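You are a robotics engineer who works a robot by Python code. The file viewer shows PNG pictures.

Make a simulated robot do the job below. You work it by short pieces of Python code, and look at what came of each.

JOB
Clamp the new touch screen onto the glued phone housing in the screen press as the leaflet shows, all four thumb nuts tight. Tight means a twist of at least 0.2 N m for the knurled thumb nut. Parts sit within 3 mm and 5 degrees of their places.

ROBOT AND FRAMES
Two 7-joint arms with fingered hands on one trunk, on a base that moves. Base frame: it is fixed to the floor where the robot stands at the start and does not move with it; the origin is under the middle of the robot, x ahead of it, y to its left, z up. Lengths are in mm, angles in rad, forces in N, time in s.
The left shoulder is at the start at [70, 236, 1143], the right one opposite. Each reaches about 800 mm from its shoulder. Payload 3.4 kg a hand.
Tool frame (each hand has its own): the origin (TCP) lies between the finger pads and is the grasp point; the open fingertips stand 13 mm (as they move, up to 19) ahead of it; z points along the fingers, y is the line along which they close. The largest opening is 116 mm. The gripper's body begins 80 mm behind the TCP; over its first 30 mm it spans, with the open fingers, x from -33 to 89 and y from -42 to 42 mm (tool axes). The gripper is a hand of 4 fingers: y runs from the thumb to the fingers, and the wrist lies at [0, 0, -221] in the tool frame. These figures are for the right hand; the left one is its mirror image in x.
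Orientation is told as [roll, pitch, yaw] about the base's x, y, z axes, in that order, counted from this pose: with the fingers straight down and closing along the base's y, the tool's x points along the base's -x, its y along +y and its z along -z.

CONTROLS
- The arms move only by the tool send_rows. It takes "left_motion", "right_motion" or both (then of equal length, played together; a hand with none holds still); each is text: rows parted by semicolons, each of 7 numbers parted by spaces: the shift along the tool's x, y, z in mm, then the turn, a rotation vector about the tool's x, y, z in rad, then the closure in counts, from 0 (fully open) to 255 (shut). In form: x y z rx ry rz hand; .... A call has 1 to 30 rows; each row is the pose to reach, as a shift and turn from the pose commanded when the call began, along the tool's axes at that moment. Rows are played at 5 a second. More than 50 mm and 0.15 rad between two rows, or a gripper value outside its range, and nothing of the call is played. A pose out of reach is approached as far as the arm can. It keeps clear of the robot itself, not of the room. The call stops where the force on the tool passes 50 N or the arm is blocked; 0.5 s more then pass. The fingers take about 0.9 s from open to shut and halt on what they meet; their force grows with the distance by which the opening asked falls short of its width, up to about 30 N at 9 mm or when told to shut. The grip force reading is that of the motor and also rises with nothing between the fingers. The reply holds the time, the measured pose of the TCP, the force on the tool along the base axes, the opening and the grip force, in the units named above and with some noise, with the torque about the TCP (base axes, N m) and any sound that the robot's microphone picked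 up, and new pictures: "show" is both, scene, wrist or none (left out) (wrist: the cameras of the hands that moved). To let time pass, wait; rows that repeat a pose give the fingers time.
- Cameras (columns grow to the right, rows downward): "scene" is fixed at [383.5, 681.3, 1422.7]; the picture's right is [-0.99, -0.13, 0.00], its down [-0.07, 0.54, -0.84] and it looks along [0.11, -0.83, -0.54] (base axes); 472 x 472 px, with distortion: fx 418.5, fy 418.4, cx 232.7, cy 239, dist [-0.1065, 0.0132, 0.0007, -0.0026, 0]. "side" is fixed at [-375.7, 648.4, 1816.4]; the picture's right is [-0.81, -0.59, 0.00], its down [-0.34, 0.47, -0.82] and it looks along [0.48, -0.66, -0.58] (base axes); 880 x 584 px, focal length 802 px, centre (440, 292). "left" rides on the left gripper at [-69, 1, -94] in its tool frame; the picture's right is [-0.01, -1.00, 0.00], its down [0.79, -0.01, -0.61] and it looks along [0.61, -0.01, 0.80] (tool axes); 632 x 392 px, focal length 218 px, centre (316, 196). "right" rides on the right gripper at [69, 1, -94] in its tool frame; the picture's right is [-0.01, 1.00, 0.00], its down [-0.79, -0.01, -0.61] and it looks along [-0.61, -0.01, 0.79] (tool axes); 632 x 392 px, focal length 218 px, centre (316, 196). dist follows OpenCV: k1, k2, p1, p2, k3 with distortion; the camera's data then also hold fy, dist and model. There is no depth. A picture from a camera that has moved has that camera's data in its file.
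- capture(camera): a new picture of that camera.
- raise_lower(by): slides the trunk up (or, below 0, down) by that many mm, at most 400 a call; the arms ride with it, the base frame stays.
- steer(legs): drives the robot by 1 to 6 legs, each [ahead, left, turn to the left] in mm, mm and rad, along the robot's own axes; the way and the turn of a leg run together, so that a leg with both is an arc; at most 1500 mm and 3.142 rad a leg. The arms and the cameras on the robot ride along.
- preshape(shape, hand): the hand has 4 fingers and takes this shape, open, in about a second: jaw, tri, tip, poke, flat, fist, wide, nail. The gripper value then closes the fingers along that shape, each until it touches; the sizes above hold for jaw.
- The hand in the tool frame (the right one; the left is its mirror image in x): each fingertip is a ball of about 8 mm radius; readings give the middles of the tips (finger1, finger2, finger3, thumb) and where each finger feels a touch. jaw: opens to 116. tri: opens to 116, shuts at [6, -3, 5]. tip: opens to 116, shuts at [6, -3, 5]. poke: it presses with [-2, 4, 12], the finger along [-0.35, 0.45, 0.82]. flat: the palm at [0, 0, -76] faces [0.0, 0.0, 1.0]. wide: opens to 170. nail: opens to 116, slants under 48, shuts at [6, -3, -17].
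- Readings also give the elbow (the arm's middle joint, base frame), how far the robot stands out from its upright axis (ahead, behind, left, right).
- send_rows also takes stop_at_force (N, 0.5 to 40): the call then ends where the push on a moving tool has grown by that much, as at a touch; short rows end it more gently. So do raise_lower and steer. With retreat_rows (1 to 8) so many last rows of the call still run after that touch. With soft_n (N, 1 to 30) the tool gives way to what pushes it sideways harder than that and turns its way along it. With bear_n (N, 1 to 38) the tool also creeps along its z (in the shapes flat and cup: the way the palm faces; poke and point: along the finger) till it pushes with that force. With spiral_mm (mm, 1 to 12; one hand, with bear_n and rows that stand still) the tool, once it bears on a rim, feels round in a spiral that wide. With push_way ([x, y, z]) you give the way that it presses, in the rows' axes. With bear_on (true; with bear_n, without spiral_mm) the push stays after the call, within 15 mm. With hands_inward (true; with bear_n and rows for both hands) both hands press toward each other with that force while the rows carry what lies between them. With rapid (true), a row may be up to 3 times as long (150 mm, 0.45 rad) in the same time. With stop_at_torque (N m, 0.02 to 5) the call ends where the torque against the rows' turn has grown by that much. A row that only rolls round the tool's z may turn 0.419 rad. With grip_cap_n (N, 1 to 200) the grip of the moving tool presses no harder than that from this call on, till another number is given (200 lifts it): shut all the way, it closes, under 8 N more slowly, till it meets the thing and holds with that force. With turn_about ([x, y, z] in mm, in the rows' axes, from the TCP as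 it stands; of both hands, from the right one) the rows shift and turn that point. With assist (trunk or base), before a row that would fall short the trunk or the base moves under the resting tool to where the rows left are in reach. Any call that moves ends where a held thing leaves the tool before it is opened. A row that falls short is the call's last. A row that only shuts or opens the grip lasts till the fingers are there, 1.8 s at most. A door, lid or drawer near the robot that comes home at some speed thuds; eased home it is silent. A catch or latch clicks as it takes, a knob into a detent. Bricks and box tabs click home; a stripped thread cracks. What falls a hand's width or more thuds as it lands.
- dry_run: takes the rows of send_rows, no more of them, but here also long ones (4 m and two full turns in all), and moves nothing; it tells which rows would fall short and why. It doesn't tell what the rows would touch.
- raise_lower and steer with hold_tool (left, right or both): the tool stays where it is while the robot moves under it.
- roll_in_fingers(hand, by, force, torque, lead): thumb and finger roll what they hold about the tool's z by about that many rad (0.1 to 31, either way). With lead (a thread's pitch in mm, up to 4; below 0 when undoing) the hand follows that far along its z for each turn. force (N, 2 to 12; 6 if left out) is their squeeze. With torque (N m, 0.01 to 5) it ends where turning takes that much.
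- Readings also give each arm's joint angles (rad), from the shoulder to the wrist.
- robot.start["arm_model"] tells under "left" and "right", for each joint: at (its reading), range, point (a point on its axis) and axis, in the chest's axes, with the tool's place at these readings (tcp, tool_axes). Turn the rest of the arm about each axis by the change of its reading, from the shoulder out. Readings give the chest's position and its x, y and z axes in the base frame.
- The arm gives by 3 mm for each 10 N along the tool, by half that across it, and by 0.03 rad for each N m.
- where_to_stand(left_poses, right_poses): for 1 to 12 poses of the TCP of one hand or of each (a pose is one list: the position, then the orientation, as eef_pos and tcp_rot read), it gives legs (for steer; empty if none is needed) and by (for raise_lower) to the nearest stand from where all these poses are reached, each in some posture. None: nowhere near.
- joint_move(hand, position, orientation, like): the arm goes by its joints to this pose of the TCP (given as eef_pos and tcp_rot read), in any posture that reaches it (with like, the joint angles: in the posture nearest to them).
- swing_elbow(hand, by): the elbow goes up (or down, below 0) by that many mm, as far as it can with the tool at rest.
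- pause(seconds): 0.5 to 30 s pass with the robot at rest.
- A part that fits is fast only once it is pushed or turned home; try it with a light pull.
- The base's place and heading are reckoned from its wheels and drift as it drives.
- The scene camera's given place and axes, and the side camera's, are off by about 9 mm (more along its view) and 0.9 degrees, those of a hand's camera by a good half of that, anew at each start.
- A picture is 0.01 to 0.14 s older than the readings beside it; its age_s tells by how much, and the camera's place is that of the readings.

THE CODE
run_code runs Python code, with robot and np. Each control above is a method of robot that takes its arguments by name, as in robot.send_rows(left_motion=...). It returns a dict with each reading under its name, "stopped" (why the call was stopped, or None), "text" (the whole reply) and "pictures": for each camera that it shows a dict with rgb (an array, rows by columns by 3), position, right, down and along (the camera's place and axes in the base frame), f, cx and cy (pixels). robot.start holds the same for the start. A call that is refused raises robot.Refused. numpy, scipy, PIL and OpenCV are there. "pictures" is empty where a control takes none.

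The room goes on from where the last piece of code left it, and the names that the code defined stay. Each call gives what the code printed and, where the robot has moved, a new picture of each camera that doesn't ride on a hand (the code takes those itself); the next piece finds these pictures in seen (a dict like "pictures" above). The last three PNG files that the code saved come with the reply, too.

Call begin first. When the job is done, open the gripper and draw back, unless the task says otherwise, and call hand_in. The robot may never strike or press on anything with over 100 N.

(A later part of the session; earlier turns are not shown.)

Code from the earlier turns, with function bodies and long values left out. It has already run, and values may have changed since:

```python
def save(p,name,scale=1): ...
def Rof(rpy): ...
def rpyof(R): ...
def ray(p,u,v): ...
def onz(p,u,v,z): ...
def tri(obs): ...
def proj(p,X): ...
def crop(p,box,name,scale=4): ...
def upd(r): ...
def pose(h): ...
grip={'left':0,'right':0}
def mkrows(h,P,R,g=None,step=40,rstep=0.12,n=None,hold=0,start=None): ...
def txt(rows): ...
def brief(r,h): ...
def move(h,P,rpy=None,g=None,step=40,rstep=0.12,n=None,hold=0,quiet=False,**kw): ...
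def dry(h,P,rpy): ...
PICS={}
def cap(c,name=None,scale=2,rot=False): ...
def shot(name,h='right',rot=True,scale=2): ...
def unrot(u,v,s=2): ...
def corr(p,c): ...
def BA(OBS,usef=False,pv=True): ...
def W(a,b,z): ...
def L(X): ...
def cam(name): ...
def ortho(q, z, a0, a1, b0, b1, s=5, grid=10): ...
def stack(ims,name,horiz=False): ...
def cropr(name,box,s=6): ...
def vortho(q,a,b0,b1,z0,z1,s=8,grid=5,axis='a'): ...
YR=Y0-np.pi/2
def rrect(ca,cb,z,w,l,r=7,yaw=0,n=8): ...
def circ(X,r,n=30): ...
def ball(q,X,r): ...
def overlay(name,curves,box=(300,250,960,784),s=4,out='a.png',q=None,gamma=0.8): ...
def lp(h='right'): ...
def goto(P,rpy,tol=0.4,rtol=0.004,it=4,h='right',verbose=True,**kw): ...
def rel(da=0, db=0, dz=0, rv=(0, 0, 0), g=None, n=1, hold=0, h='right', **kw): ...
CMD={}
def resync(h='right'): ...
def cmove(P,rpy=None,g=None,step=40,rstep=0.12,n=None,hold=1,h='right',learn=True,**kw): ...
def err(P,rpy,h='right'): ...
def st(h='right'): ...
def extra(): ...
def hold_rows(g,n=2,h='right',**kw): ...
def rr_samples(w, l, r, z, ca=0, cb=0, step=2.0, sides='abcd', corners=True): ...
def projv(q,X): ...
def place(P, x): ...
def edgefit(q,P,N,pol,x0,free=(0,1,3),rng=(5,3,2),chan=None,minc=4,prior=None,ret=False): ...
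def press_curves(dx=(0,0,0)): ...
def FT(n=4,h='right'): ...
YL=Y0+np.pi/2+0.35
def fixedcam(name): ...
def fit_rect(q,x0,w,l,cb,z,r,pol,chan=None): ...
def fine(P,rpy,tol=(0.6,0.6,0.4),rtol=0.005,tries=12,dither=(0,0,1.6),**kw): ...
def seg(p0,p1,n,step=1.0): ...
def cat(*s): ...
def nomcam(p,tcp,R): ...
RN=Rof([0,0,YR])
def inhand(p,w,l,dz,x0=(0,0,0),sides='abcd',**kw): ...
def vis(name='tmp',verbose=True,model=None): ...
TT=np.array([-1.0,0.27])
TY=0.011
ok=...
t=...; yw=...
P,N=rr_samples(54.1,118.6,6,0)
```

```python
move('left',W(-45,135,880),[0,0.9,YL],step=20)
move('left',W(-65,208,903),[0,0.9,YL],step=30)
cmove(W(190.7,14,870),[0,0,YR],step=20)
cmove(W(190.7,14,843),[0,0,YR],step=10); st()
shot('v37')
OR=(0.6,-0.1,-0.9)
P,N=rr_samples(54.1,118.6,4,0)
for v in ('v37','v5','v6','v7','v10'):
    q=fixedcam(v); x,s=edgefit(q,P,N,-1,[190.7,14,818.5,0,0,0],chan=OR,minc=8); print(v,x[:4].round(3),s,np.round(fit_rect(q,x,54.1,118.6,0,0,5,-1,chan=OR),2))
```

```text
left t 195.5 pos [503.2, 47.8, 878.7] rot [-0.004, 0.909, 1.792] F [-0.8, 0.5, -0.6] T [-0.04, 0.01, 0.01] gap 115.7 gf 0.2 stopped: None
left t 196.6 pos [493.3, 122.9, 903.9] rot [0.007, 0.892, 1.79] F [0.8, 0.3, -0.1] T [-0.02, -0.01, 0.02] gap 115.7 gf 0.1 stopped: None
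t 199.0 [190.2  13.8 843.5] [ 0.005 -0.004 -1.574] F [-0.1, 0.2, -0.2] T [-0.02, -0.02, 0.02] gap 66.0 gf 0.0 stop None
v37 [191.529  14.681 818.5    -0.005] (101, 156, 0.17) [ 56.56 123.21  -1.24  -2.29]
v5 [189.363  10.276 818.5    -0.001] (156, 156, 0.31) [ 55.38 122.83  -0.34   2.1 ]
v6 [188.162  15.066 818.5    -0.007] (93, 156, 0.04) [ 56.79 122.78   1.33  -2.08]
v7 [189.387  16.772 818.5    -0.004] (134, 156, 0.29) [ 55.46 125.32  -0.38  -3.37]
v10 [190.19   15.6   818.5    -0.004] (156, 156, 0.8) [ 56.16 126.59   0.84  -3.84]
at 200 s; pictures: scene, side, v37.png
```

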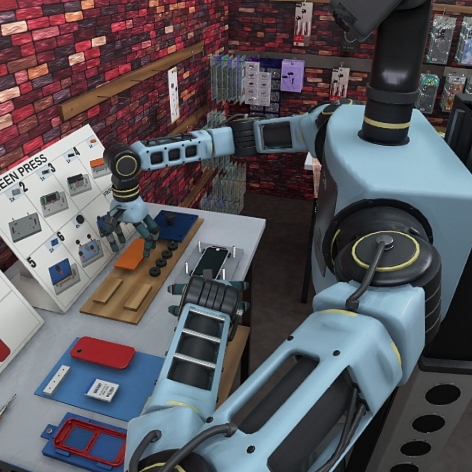

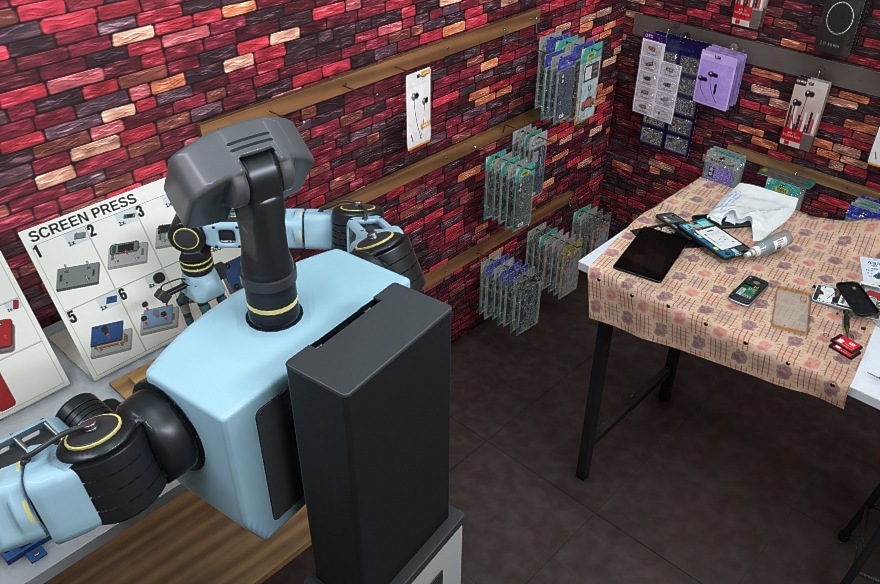

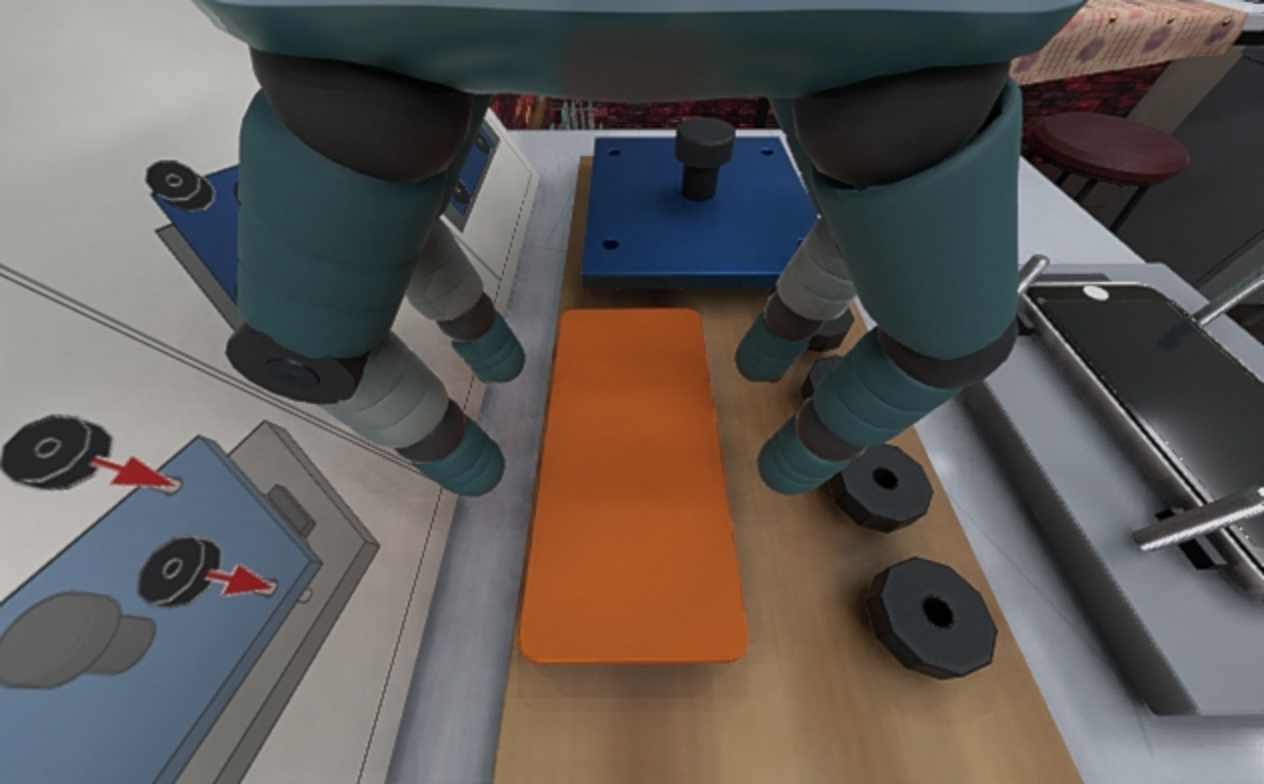

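```python
cmove(W(190.3,13.5,832),[0,0,YR],step=6); st()
fine(W(190.3,13.5,824.3),[0,0,YR],tol=(1,1,0.5),rtol=0.007,stop_at_force=3); st()
hold_rows(255,4,grip_cap_n=5); st(); extra()
shot('v38')
P=CMD['right'][0].copy()
cmove(P+[0,0,15],n=4); st(); extra()
cmove(W(190.3,13.5,878),[0,0,YR],step=15)
shot('v39')
```

```text
t 200.5 [190.1  12.7 832.4] [ 0.001  0.004 -1.567] F [-0.2, 0.5, -0.1] T [0.02, -0.01, -0.01] gap 66.0 gf 0.0 stop None
fine 1 [ 1.    0.33 -0.3 ] [ 0.004  -0.001   0.0038]
t 202.6 [191.3  13.8 824. ] [ 0.001  0.004 -1.567] F [0.2, 0.7, 0.4] T [0.01, 0.02, 0.01] gap 66.0 gf 0.0 stop None
t 204.4 [191.3  13.8 824. ] [ 0.001  0.004 -1.567] F [-0.4, -0.7, -0.3] T [-0.01, 0.0, -0.03] gap 51.0 gf 4.6 stop None
   | right_mean force: [0.07, -0.01, -0.1]
   | right_fingertips: [[19.8, 34.4, 4.6], [-18.9, 34.1, 4.8], [-19.0, -34.6, 4.9], [18.0, -32.7, 4.0]]
   | right_touch: [[18.7, 27.9, 5.2], [-20.0, 27.1, 5.0], [-18.7, -28.4, 4.6], [17.9, -27.3, 3.5]]
   | right joints allow a turn about the tool's z of: [2.269, -3.84]
t 206.2 [190.5  13.9 837.9] [ 0.001  0.004 -1.567] F [0.7, 0.2, 0.2] T [0.01, 0.01, 0.0] gap 51.0 gf 4.3 stop None
   | right_fingertips: [[19.8, 34.4, 4.6], [-18.9, 34.1, 4.8], [-19.0, -34.6, 4.9], [18.0, -32.7, 4.0]]
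   | right_touch: [[18.8, 27.6, 4.6], [-18.7, 26.3, 5.2], [-18.5, -28.2, 4.9], [18.1, -27.2, 4.1]]
   | right joints allow a turn about the tool's z of: [2.269, -3.84]
at 208 s; pictures: scene, side, v38.png, v39.png
```

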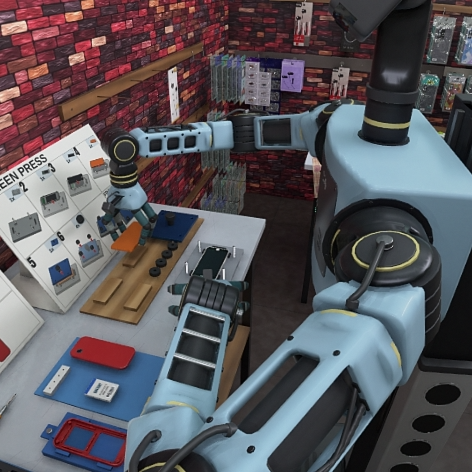

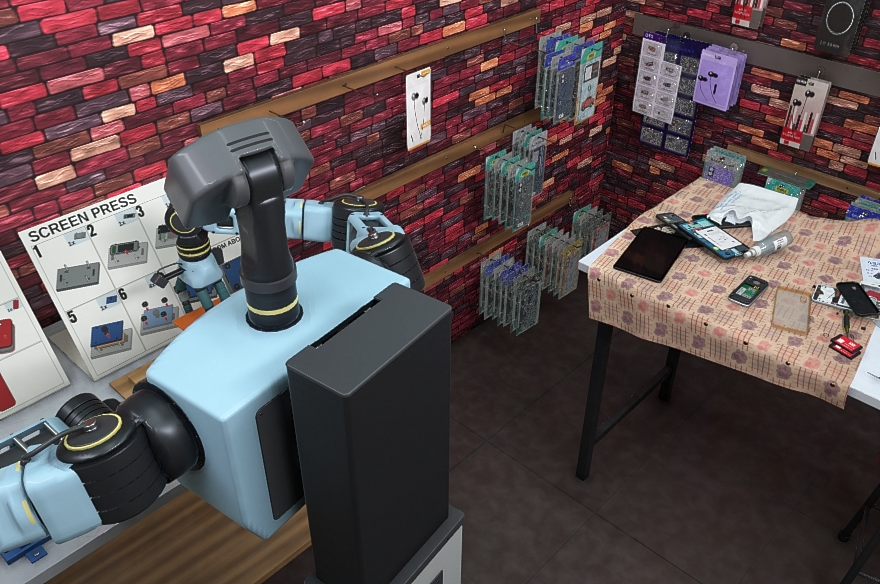

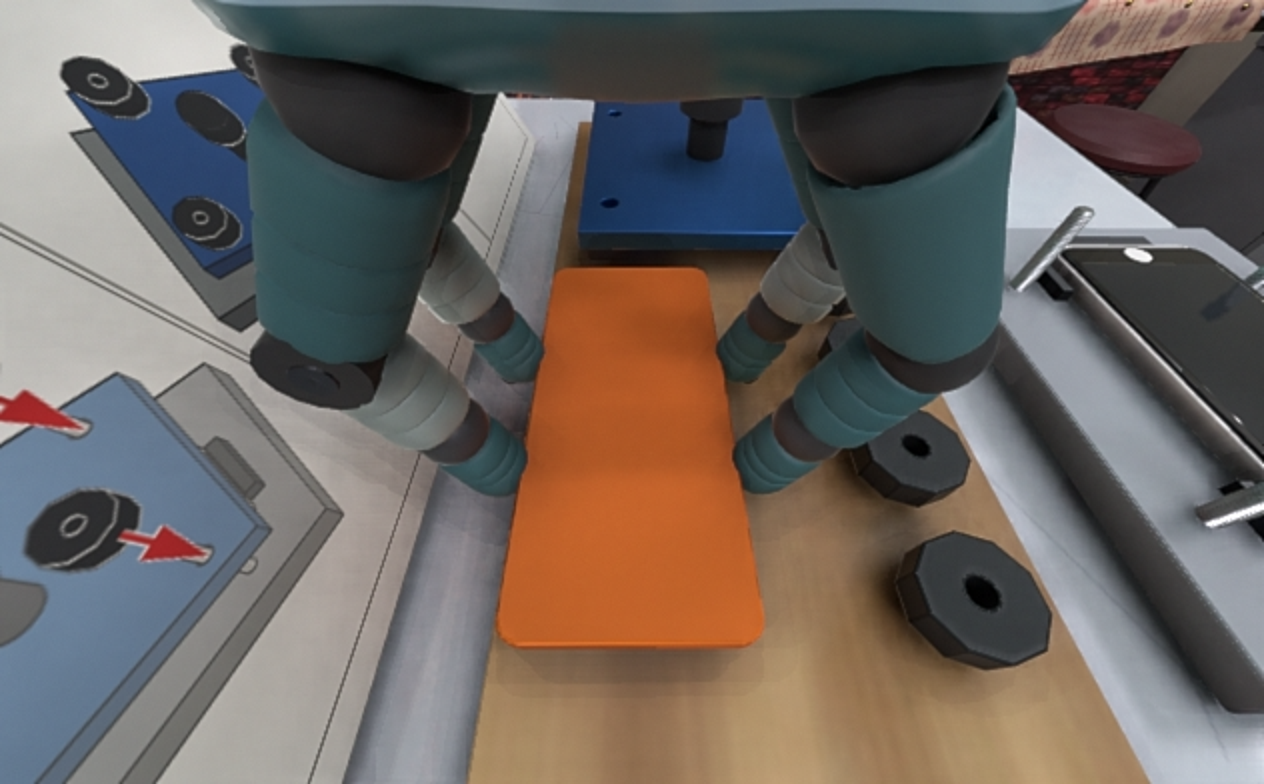

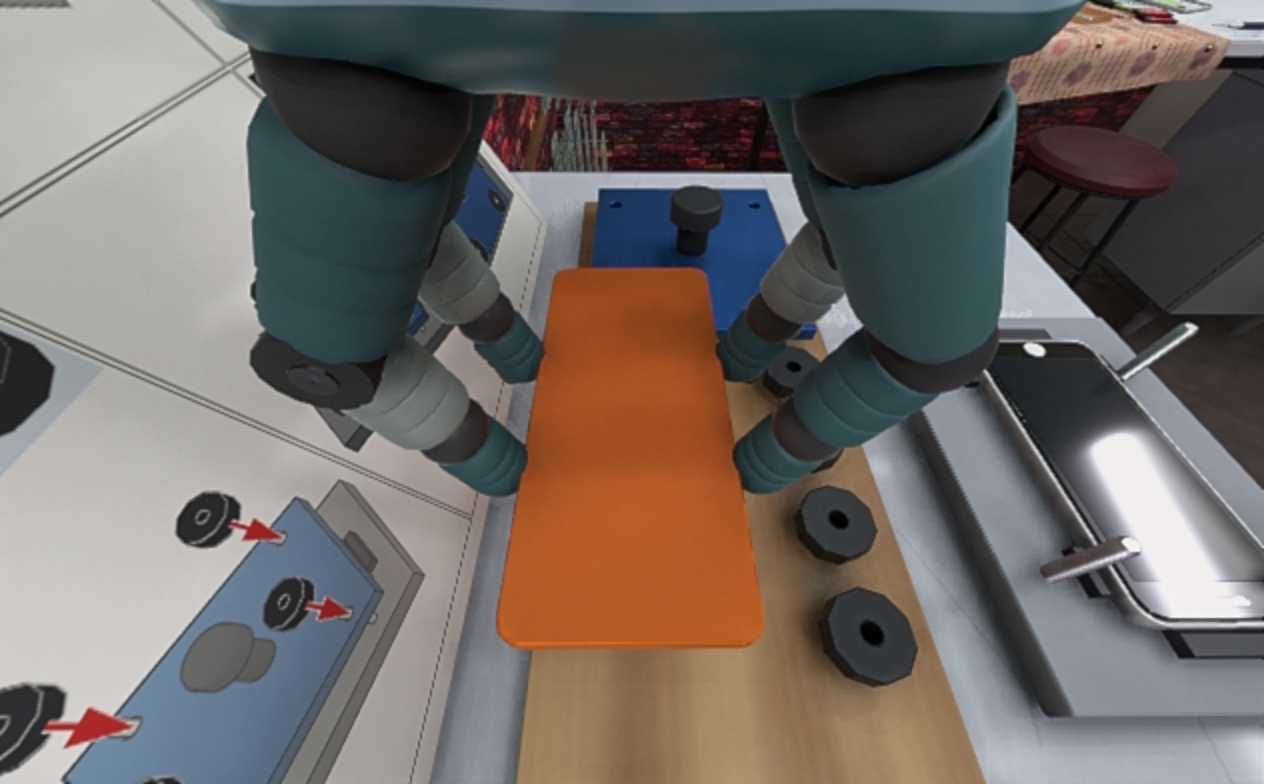

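```python
xi,s=inhand(PICS['v39'],54.5,119.5,4.5,pol=-1,chan=OR,free=(0,1,2,3)); print(xi.round(3),s)
TT=np.array([-0.5-xi[0],0.3-xi[1]]); TY=-xi[3]
cmove(W(TT[0],TT[1],878),[0,0,YR+TY],step=25)
cmove(W(TT[0],TT[1],840),[0,0,YR+TY],step=10); st()
t,yw=vis()
for dz in (-4,-2,-1.2,-1,-1,-1,-1,-1,-1):
    r=rel(0.7*(TT[0]-t[0]),0.7*(TT[1]-t[1]),dz,rv=(0,0,0.5*(TY-yw) if abs(TY-yw)>0.005 else 0),n=1,hold=2,stop_at_force=2.5); t,yw=vis('v40')
    if r['stopped'] or r['right_mean force'][2]>0.6: break
print(TT,TY)
cropr('v40',(400,220,860,740),4).save('a.png')
```

```text
[ 0.118  0.093 -4.402 -0.004  0.     0.   ] (198, 198, 0.24)
t 211.3 [ -2.1   1.5 841.3] [-0.001  0.003 -1.567] F [0.6, 0.0, 0.3] T [-0.03, -0.03, -0.03] gap 51.0 gf 5.0 stop None
vis [ -0.86   0.02 840.63] yaw 0.0027 (110, 129, 0.13) | read [ -2.1   1.5 841.3] [-0.001  0.003  0.004] F [0.6, 0.0, 0.3] None
vis [ -0.05  -0.07 836.36] yaw 0.0043 (125, 129, 0.19) | read [ -0.2   0.8 836.9] [-0.001  0.003  0.004] F [-0.8, 0.0, -0.1] None
vis [ -0.57   0.38 835.11] yaw 0.0054 (128, 129, 0.27) | read [  0.6   0.1 835.4] [-0.001  0.003  0.004] F [0.4, 0.0, 0.5] None
vis [ -0.71   0.02 833.37] yaw 0.0052 (129, 129, 0.21) | read [ -0.4  -0.2 833.7] [-0.001  0.003  0.004] F [-0.1, -0.2, -0.1] None
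vis [ -1.07   0.67 832.83] yaw 0.0049 (129, 129, 0.24) | read [ -2.   -0.3 834.1] [-0.001  0.003  0.004] F [-0.1, 0.4, 0.0] None
vis [ -0.75   0.25 831.44] yaw 0.0044 (129, 129, 0.23) | read [ -0.6   0.9 830.8] [-0.001  0.003  0.004] F [0.8, 0.4, -0.4] None
vis [ -0.52  -0.04 831.12] yaw 0.0049 (129, 129, 0.23) | read [ -0.5   0.5 830.4] [-0.001  0.003  0.004] F [0.1, 1.2, -0.1] None
vis [ -0.8    0.39 830.33] yaw 0.0045 (129, 129, 0.21) | read [ -0.9  -0.4 829.6] [0.002 0.001 0.004] F [0.2, -1.7, 1.5] None
[-0.61824704  0.20659557] 0.003916877736558168
at 217 s; pictures: scene, side, a.png
```

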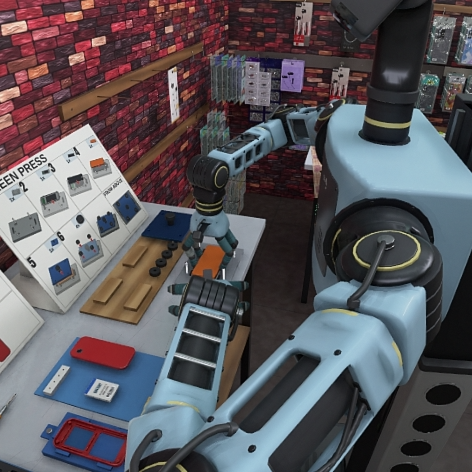

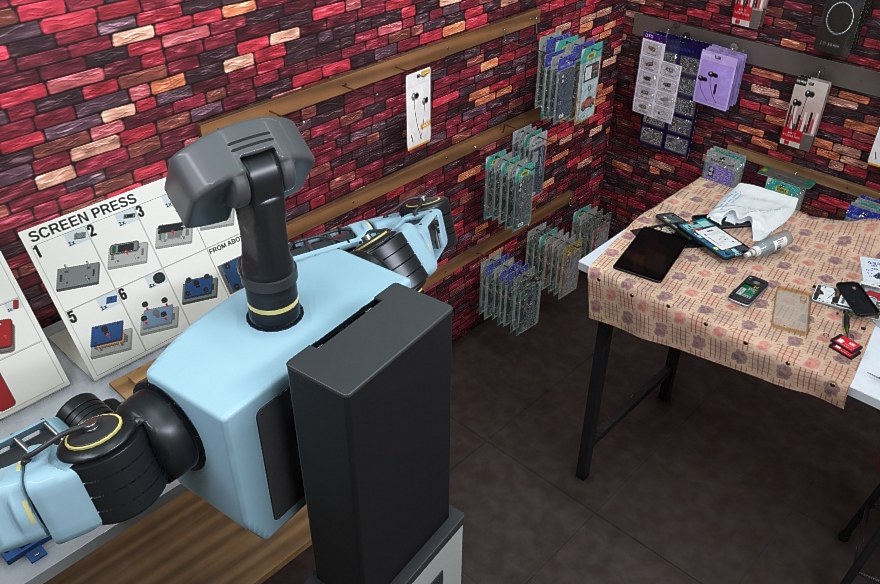

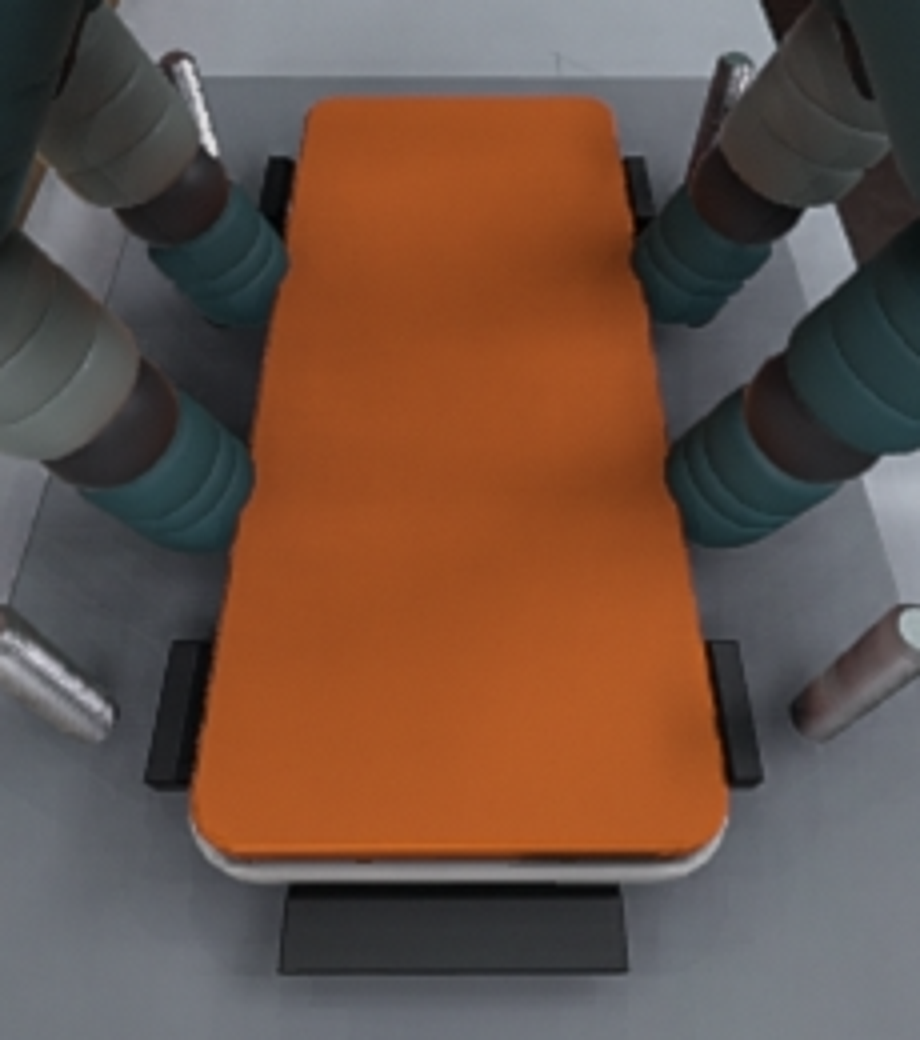

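```python
grip['right']=116
r=upd(robot.send_rows(right_motion=txt([[0]*6+[g] for g in (138,132,126,120,116,116)]))); st(); extra()
t,yw=vis('v41')
cropr('v41',(400,220,860,740),4).save('a.png')
P,N=rr_samples(54.5,119.5,6,0)
print(edgefit(fixedcam('v41'),P,N,-1,[0,0,825,0,0,0],free=(0,1,2,3),chan=OR))
resync()
cmove(W(0,0,890),[0,0,YR],step=12)
cmove(W(155,-130.7,900),[0,0,YR],g=140); st()
shot('v42')
```

```text
t 218.5 [ -0.1   0.3 830.1] [ 0.     0.003 -1.567] F [-0.5, -0.6, -0.8] T [0.02, 0.0, 0.02] gap 61.8 gf 0.0 stop None
   | right_mean force: [0.35, -0.27, 0.52]
   | right_fingertips: [[19.4, 39.3, 4.9], [-19.6, 38.4, 5.7], [-18.9, -39.0, 4.8], [17.9, -39.9, 4.2]]
   | right joints allow a turn about the tool's z of: [1.745, -4.189]
vis [ -0.91   0.56 829.64] yaw 0.0045 (129, 129, 0.21) | read [ -0.1   0.3 830.1] [0.    0.003 0.004] F [-0.5, -0.6, -0.8] None
(array([ -0.05304206,   0.33046709, 826.07166587,  -0.0022913 ,   0.        ,   0.        ]), (148, 150, 0.24))
t 222.2 [ 155.  -131.   899.6] [-0.001 -0.002 -1.569] F [-0.4, 0.2, 0.3] T [0.02, 0.02, -0.02] gap 52.0 gf 0.0 stop None
at 223 s; pictures: scene, side, a.png, v42.png
```

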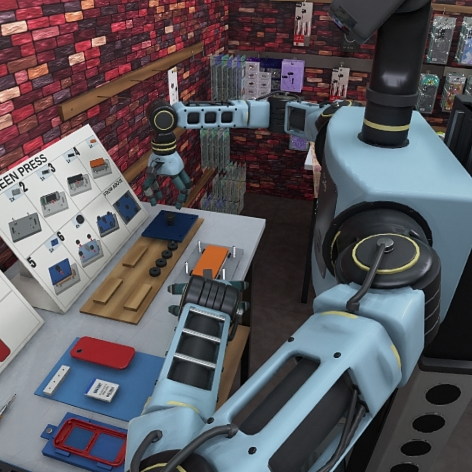

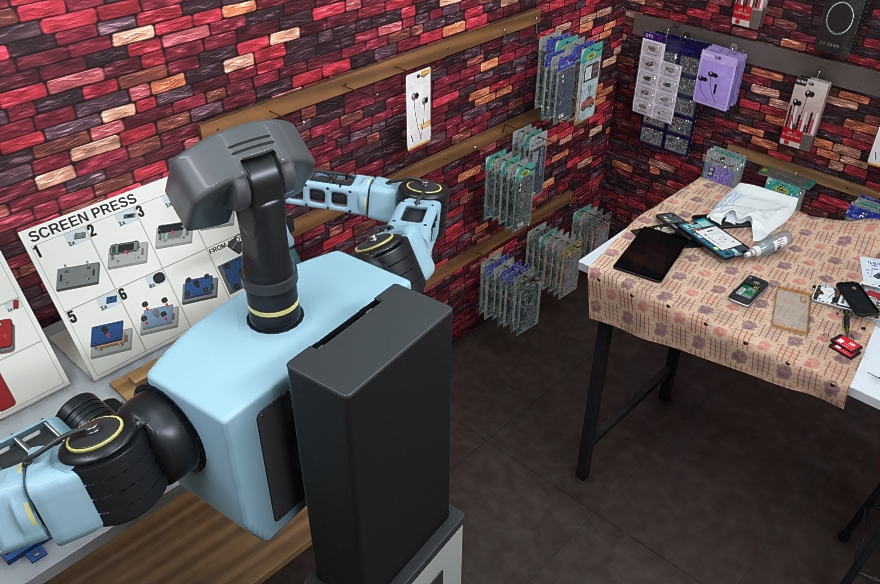

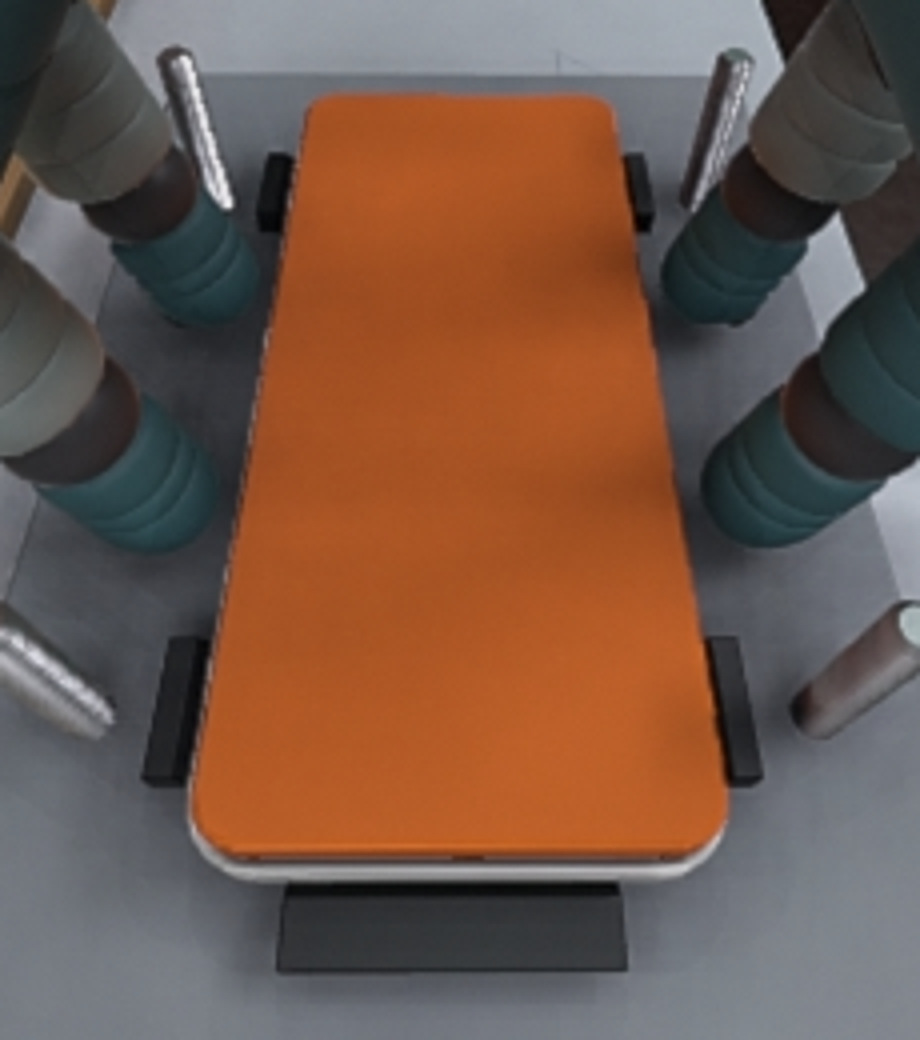

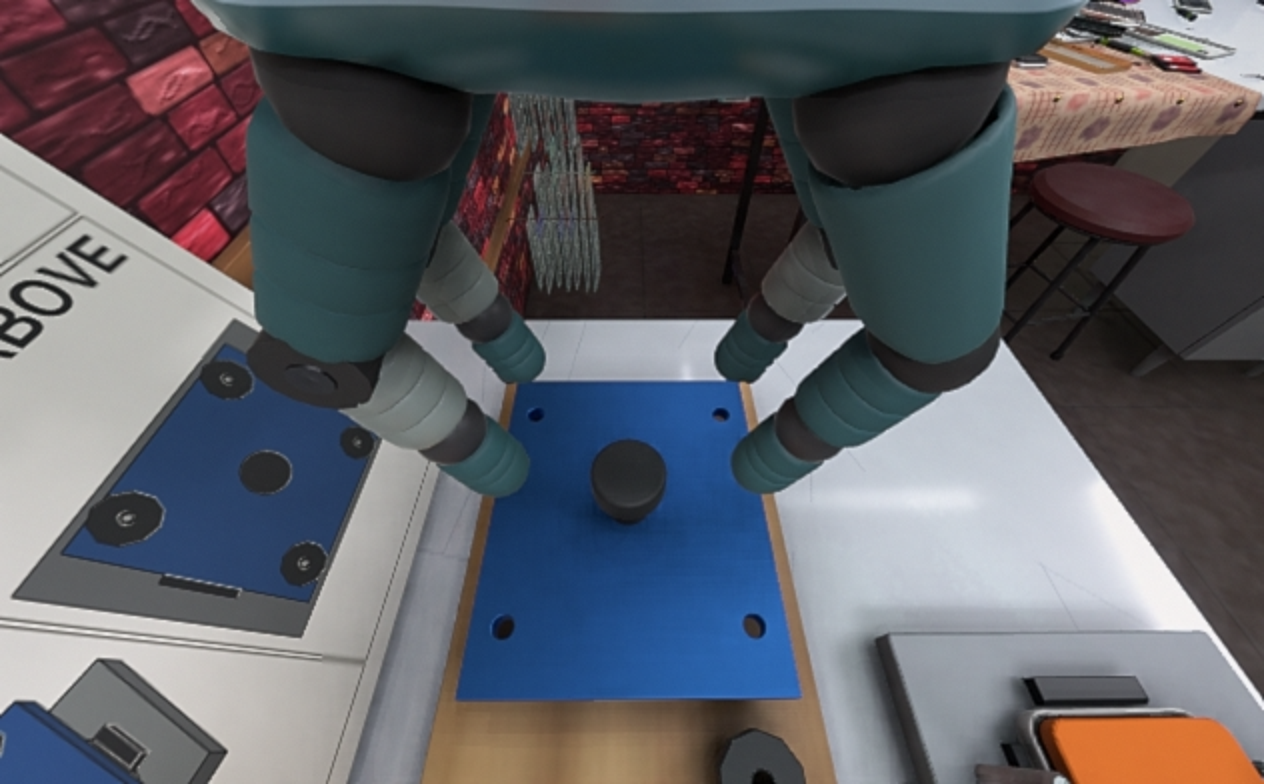

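```python
BLU=(-1,0,1)
P,N=rr_samples(111.5,131,1,0)
for v in ('v42','v8','v5'):
    q=fixedcam(v); x,s=edgefit(q,P,N,-1,[155,-130.7,821.8,0,0,0],chan=BLU,minc=8); print(v,x[:4].round(3),s)
    if v!='v5': print(np.round(fit_rect(q,x,111.5,131,0,0,3,-1,chan=BLU),2))
def circ_samples(ca,cb,r,z,n=24):
    t=np.linspace(0,2*np.pi,n,endpoint=False); return np.c_[ca+r*np.cos(t),cb+r*np.sin(t),np.full(n,z)],np.c_[np.cos(t),np.sin(t),0*t]
ortho(fixedcam('v42'),821.8,90,220,-200,-60,7).save('a.png')
r=upd(robot.preshape(shape='wide',hand='right')); st(); extra()
for g in (60,70,80):
    hold_rows(g,2); st(); extra()
```

```text
v42 [ 155.782 -131.339  821.8      0.002] (210, 238, 0.1)
[111.7  131.08  -0.    -0.03]
v8 [ 155.957 -130.033  821.8     -0.001] (238, 238, 0.08)
[111.28 130.92  -0.     0.02]
v5 [ 153.919 -132.476  821.8     -0.003] (157, 238, 0.14)
t 223.6 [ 155.1 -131.1  899.3] [ 0.001 -0.004 -1.569] F [0.0, -0.3, 0.0] T [-0.03, 0.0, 0.01] gap 167.1 gf 0.0 stop None
   | right_fingertips: [[19.2, 88.7, -8.9], [-19.3, 90.1, -10.1], [-18.8, -92.0, -10.8], [18.2, -90.9, -10.0]]
t 225.2 [ 155.2 -131.1  899.3] [ 0.001 -0.004 -1.569] F [0.2, -0.5, -1.0] T [-0.01, 0.0, 0.0] gap 127.9 gf 0.1 stop None
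   | right_mean force: [-0.09, 0.04, -0.18]
   | right_fingertips: [[19.1, 72.8, 0.8], [-19.8, 73.2, 0.6], [-19.1, -72.8, 1.0], [17.8, -72.7, 1.9]]
   | right joints allow a turn about the tool's z of: [2.443, -3.491]
t 226.2 [ 155.2 -131.   899.3] [ 0.001 -0.004 -1.569] F [0.0, 0.1, 0.2] T [0.05, 0.0, -0.03] gap 121.8 gf 0.0 stop None
   | right_mean force: [-0.13, 0.13, 0.16]
   | right_fingertips: [[19.2, 69.7, 2.8], [-19.4, 70.1, 3.2], [-19.9, -69.4, 2.8], [18.4, -69.3, 2.6]]
   | right joints allow a turn about the tool's z of: [2.443, -3.491]
t 227.1 [ 155.2 -131.   899.3] [ 0.001 -0.004 -1.569] F [0.1, -0.3, -0.4] T [0.01, 0.0, -0.01] gap 116.1 gf 0.0 stop None
   | right_mean force: [-0.18, -0.08, 0.23]
   | right_fingertips: [[19.1, 64.7, 4.5], [-19.7, 65.9, 5.0], [-19.4, -65.9, 5.5], [17.4, -66.6, 3.4]]
   | right joints allow a turn about the tool's z of: [2.443, -3.491]
at 227 s; pictures: scene, side, a.png
```

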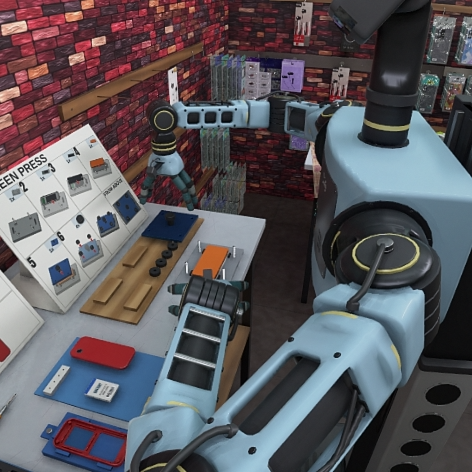

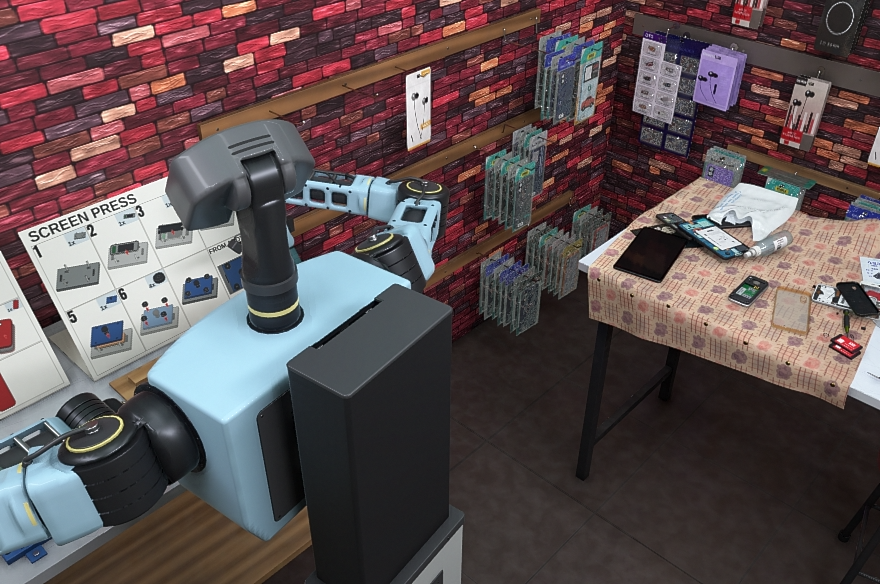

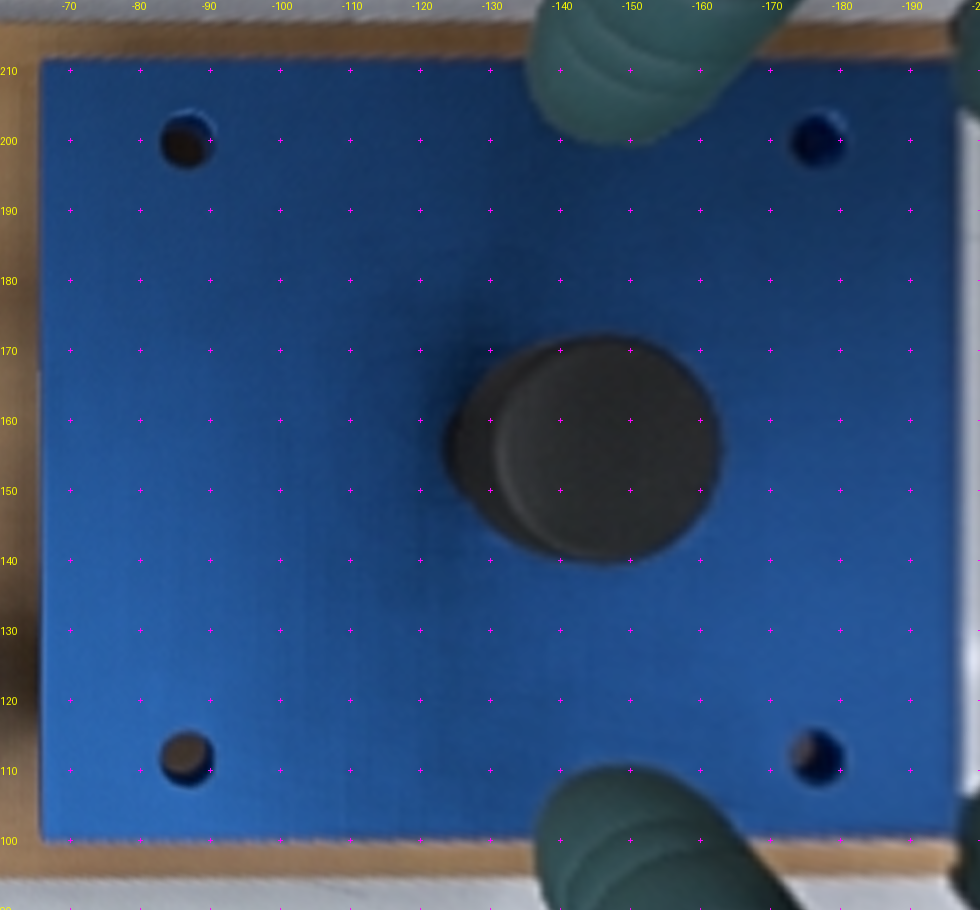

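```python
resync()
cmove(W(155.5,-131,860),[0,0,YR],g=68,step=15); st()
cmove(W(155.5,-131,838),[0,0,YR],step=8,stop_at_force=3); st()
fine(W(155.5,-131,823.3),[0,0,YR],tol=(1,1,0.6),rtol=0.007,stop_at_force=3); st()
shot('v43')
hold_rows(255,3,grip_cap_n=18); st(); extra()
P=CMD['right'][0].copy()
cmove(P+[0,0,15],n=4,hold=3); st(); extra()
shot('v44')
```

```text
t 228.3 [ 156.5 -130.4  859.7] [-0.007  0.002 -1.575] F [-0.6, 0.2, -0.6] T [-0.02, -0.01, -0.04] gap 121.2 gf 0.1 stop None
t 229.6 [ 154.1 -130.4  838.8] [-0.007  0.002 -1.575] F [-0.1, -0.6, -0.8] T [-0.03, -0.04, 0.03] gap 121.2 gf 0.1 stop None
fine 0 [ 0.46 -0.47  0.4 ] [-0.001  -0.003  -0.0022]
t 230.8 [ 156.  -131.5  823.7] [ 0.003 -0.001 -1.573] F [0.2, 0.4, -1.0] T [0.0, -0.01, 0.03] gap 121.2 gf 0.0 stop None
t 232.6 [ 154.1 -131.5  823.8] [ 0.005 -0.001 -1.573] F [-2.5, 0.1, 2.1] T [0.0, 0.01, 0.0] gap 110.1 gf 18.2 stop None
   | right_mean force: [-0.65, 0.2, 0.63]
   | right_fingertips: [[19.2, 61.4, 5.0], [-19.7, 62.0, 5.9], [-18.8, -62.1, 4.5], [18.1, -61.5, 5.4]]
   | right_touch: [[18.7, 56.5, 0.9], [-19.2, 56.6, 1.8], [-18.6, -55.2, 0.8], [18.4, -56.0, 0.7]]
   | right joints allow a turn about the tool's z of: [2.443, -3.491]
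t 234.8 [ 155.  -129.9  839.3] [ 0.005 -0.001 -1.573] F [0.8, -0.4, -3.3] T [0.0, 0.0, 0.03] gap 110.0 gf 18.0 stop None
   | right_mean force: [0.01, 0.08, -3.0]
   | right_fingertips: [[19.2, 61.4, 5.0], [-19.7, 62.0, 5.9], [-19.4, -61.1, 5.2], [18.3, -61.4, 5.4]]
   | right_touch: [[18.5, 56.2, 1.3], [-17.9, 56.1, 1.2], [-18.3, -55.6, 1.1], [18.2, -56.2, -0.4]]
   | right joints allow a turn about the tool's z of: [2.443, -3.491]
at 235 s; pictures: scene, side, v43.png, v44.png
```

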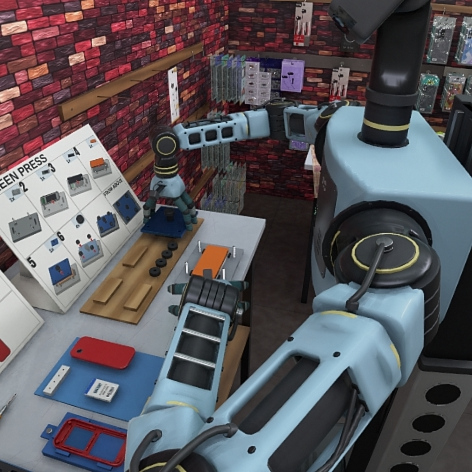

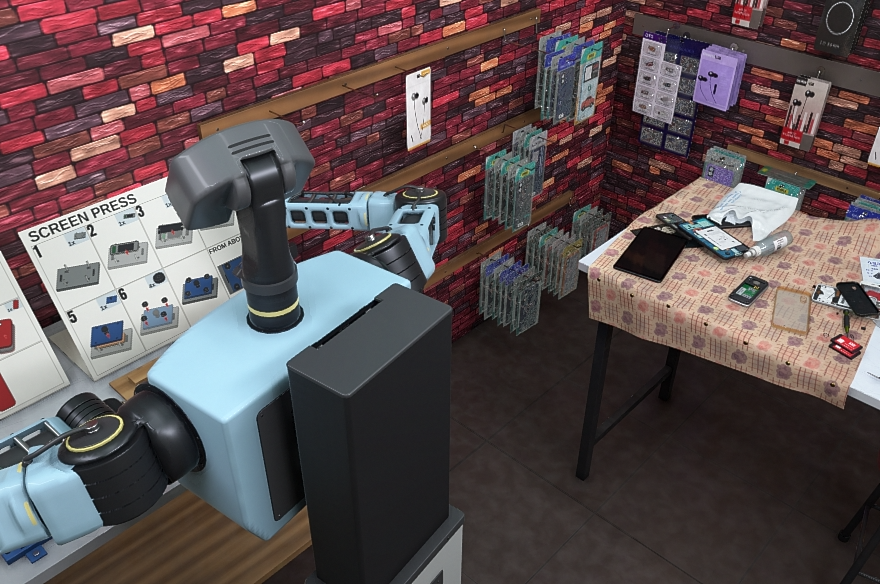

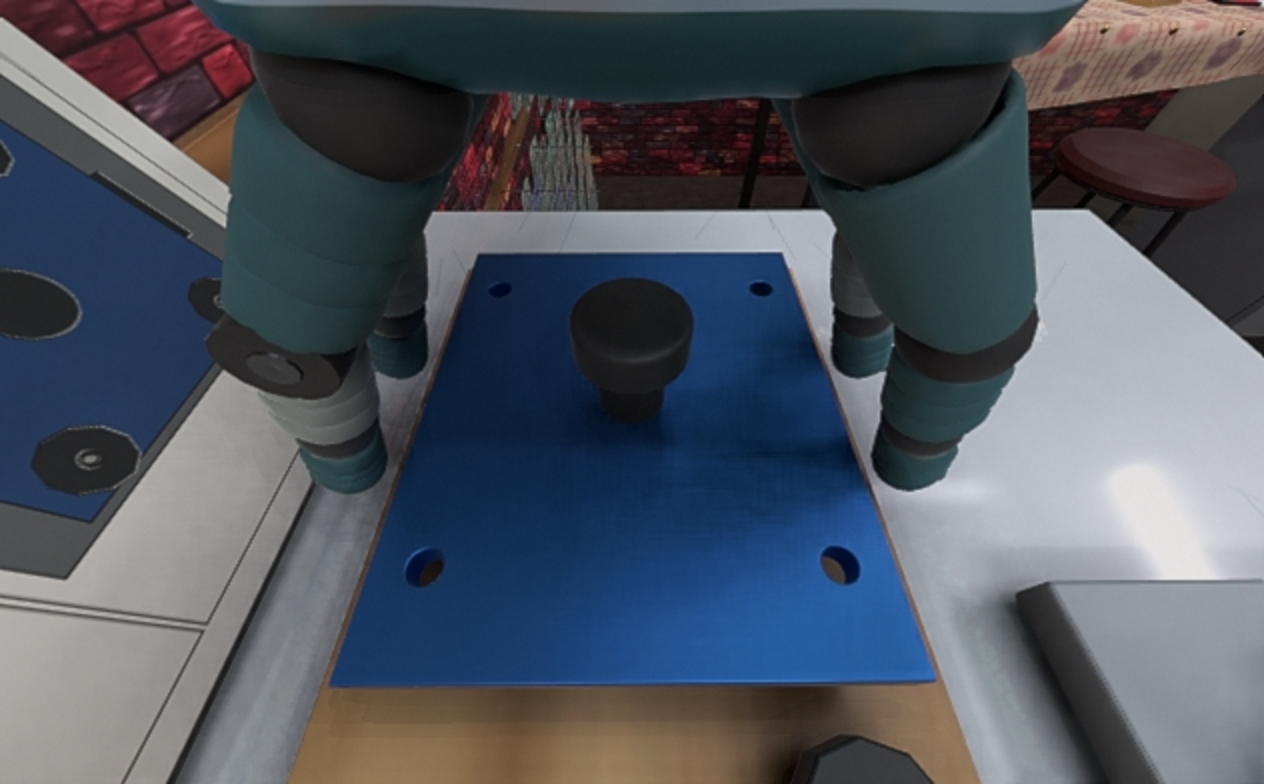

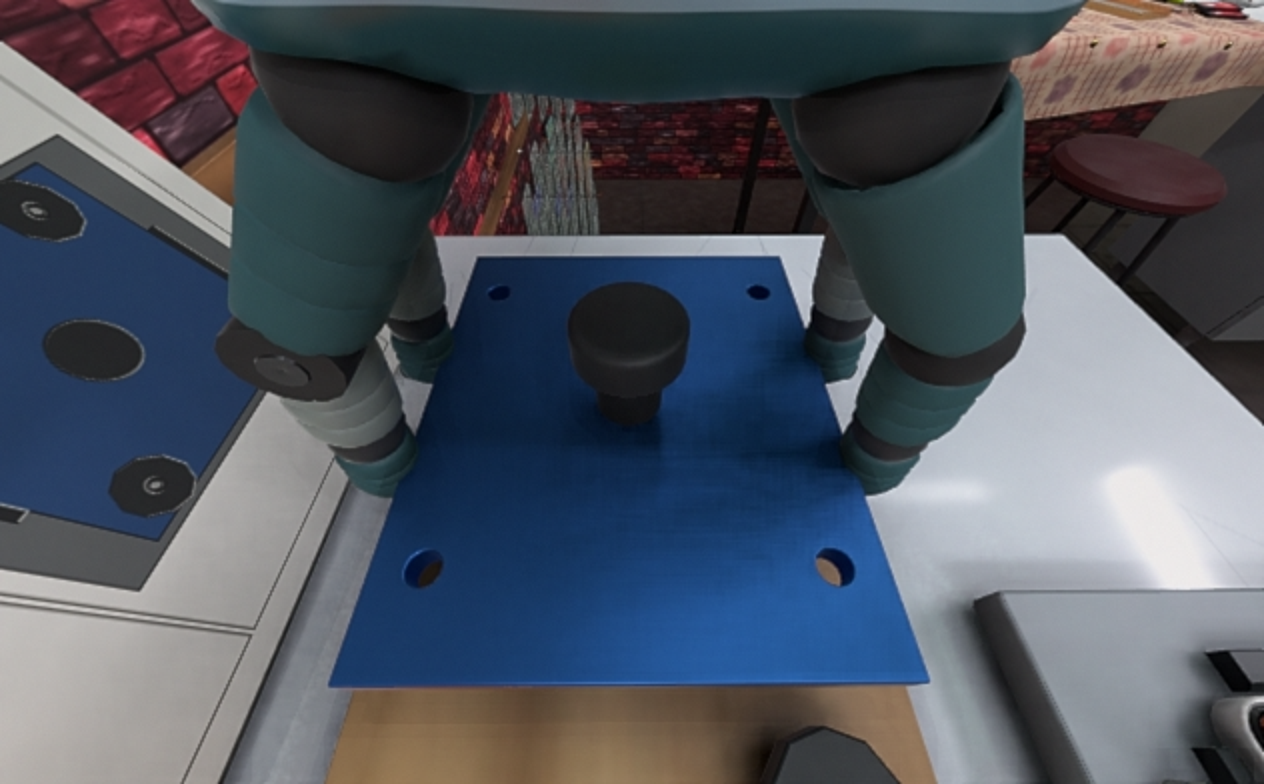

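```python
cmove(W(155.5,-131,880),[0,0,YR],step=12)
cmove(W(0,0,880),[0,0,YR],step=20)
cmove(W(0,0,860),[0,0,YR],step=6,stop_at_force=3); st()
p=shot('v45')
def plate_inhand(p):
    q=nomcam(p,W(0,0,900),RN); P,N=rr_samples(111.5,131,1,0,step=2)
    m=~((np.abs(np.abs(P[:,1])-19)<14)&(np.abs(P[:,0])>55))
    x,s=edgefit(q,P[m],N[m],-1,[0,0,897.5,0,0,0],chan=BLU,minc=8,free=(0,1,2,3,4,5)); return x-[0,0,900,0,0,0],s
for v in ('v44','v45'): print(plate_inhand(PICS[v]))
overlay('v45',press_curves(),box=(260,220,1000,784),s=4,q=fixedcam('v45'))
```

```text
t 240.5 [ -1.4   0.6 859.2] [ 0.006 -0.002 -1.565] F [-0.5, 1.5, -3.6] T [0.03, 0.0, -0.03] gap 109.7 gf 17.7 stop None
(array([ 0.3432641 ,  0.4680904 , -3.10174749, -0.00120892,  0.00727486,  0.00375774]), (182, 182, 0.1))
(array([ 0.36685566,  0.50025517, -3.61668927, -0.0010636 ,  0.0086647 ,  0.00662825]), (182, 182, 0.07))
at 241 s; pictures: scene, side, v45.png, a.png
```

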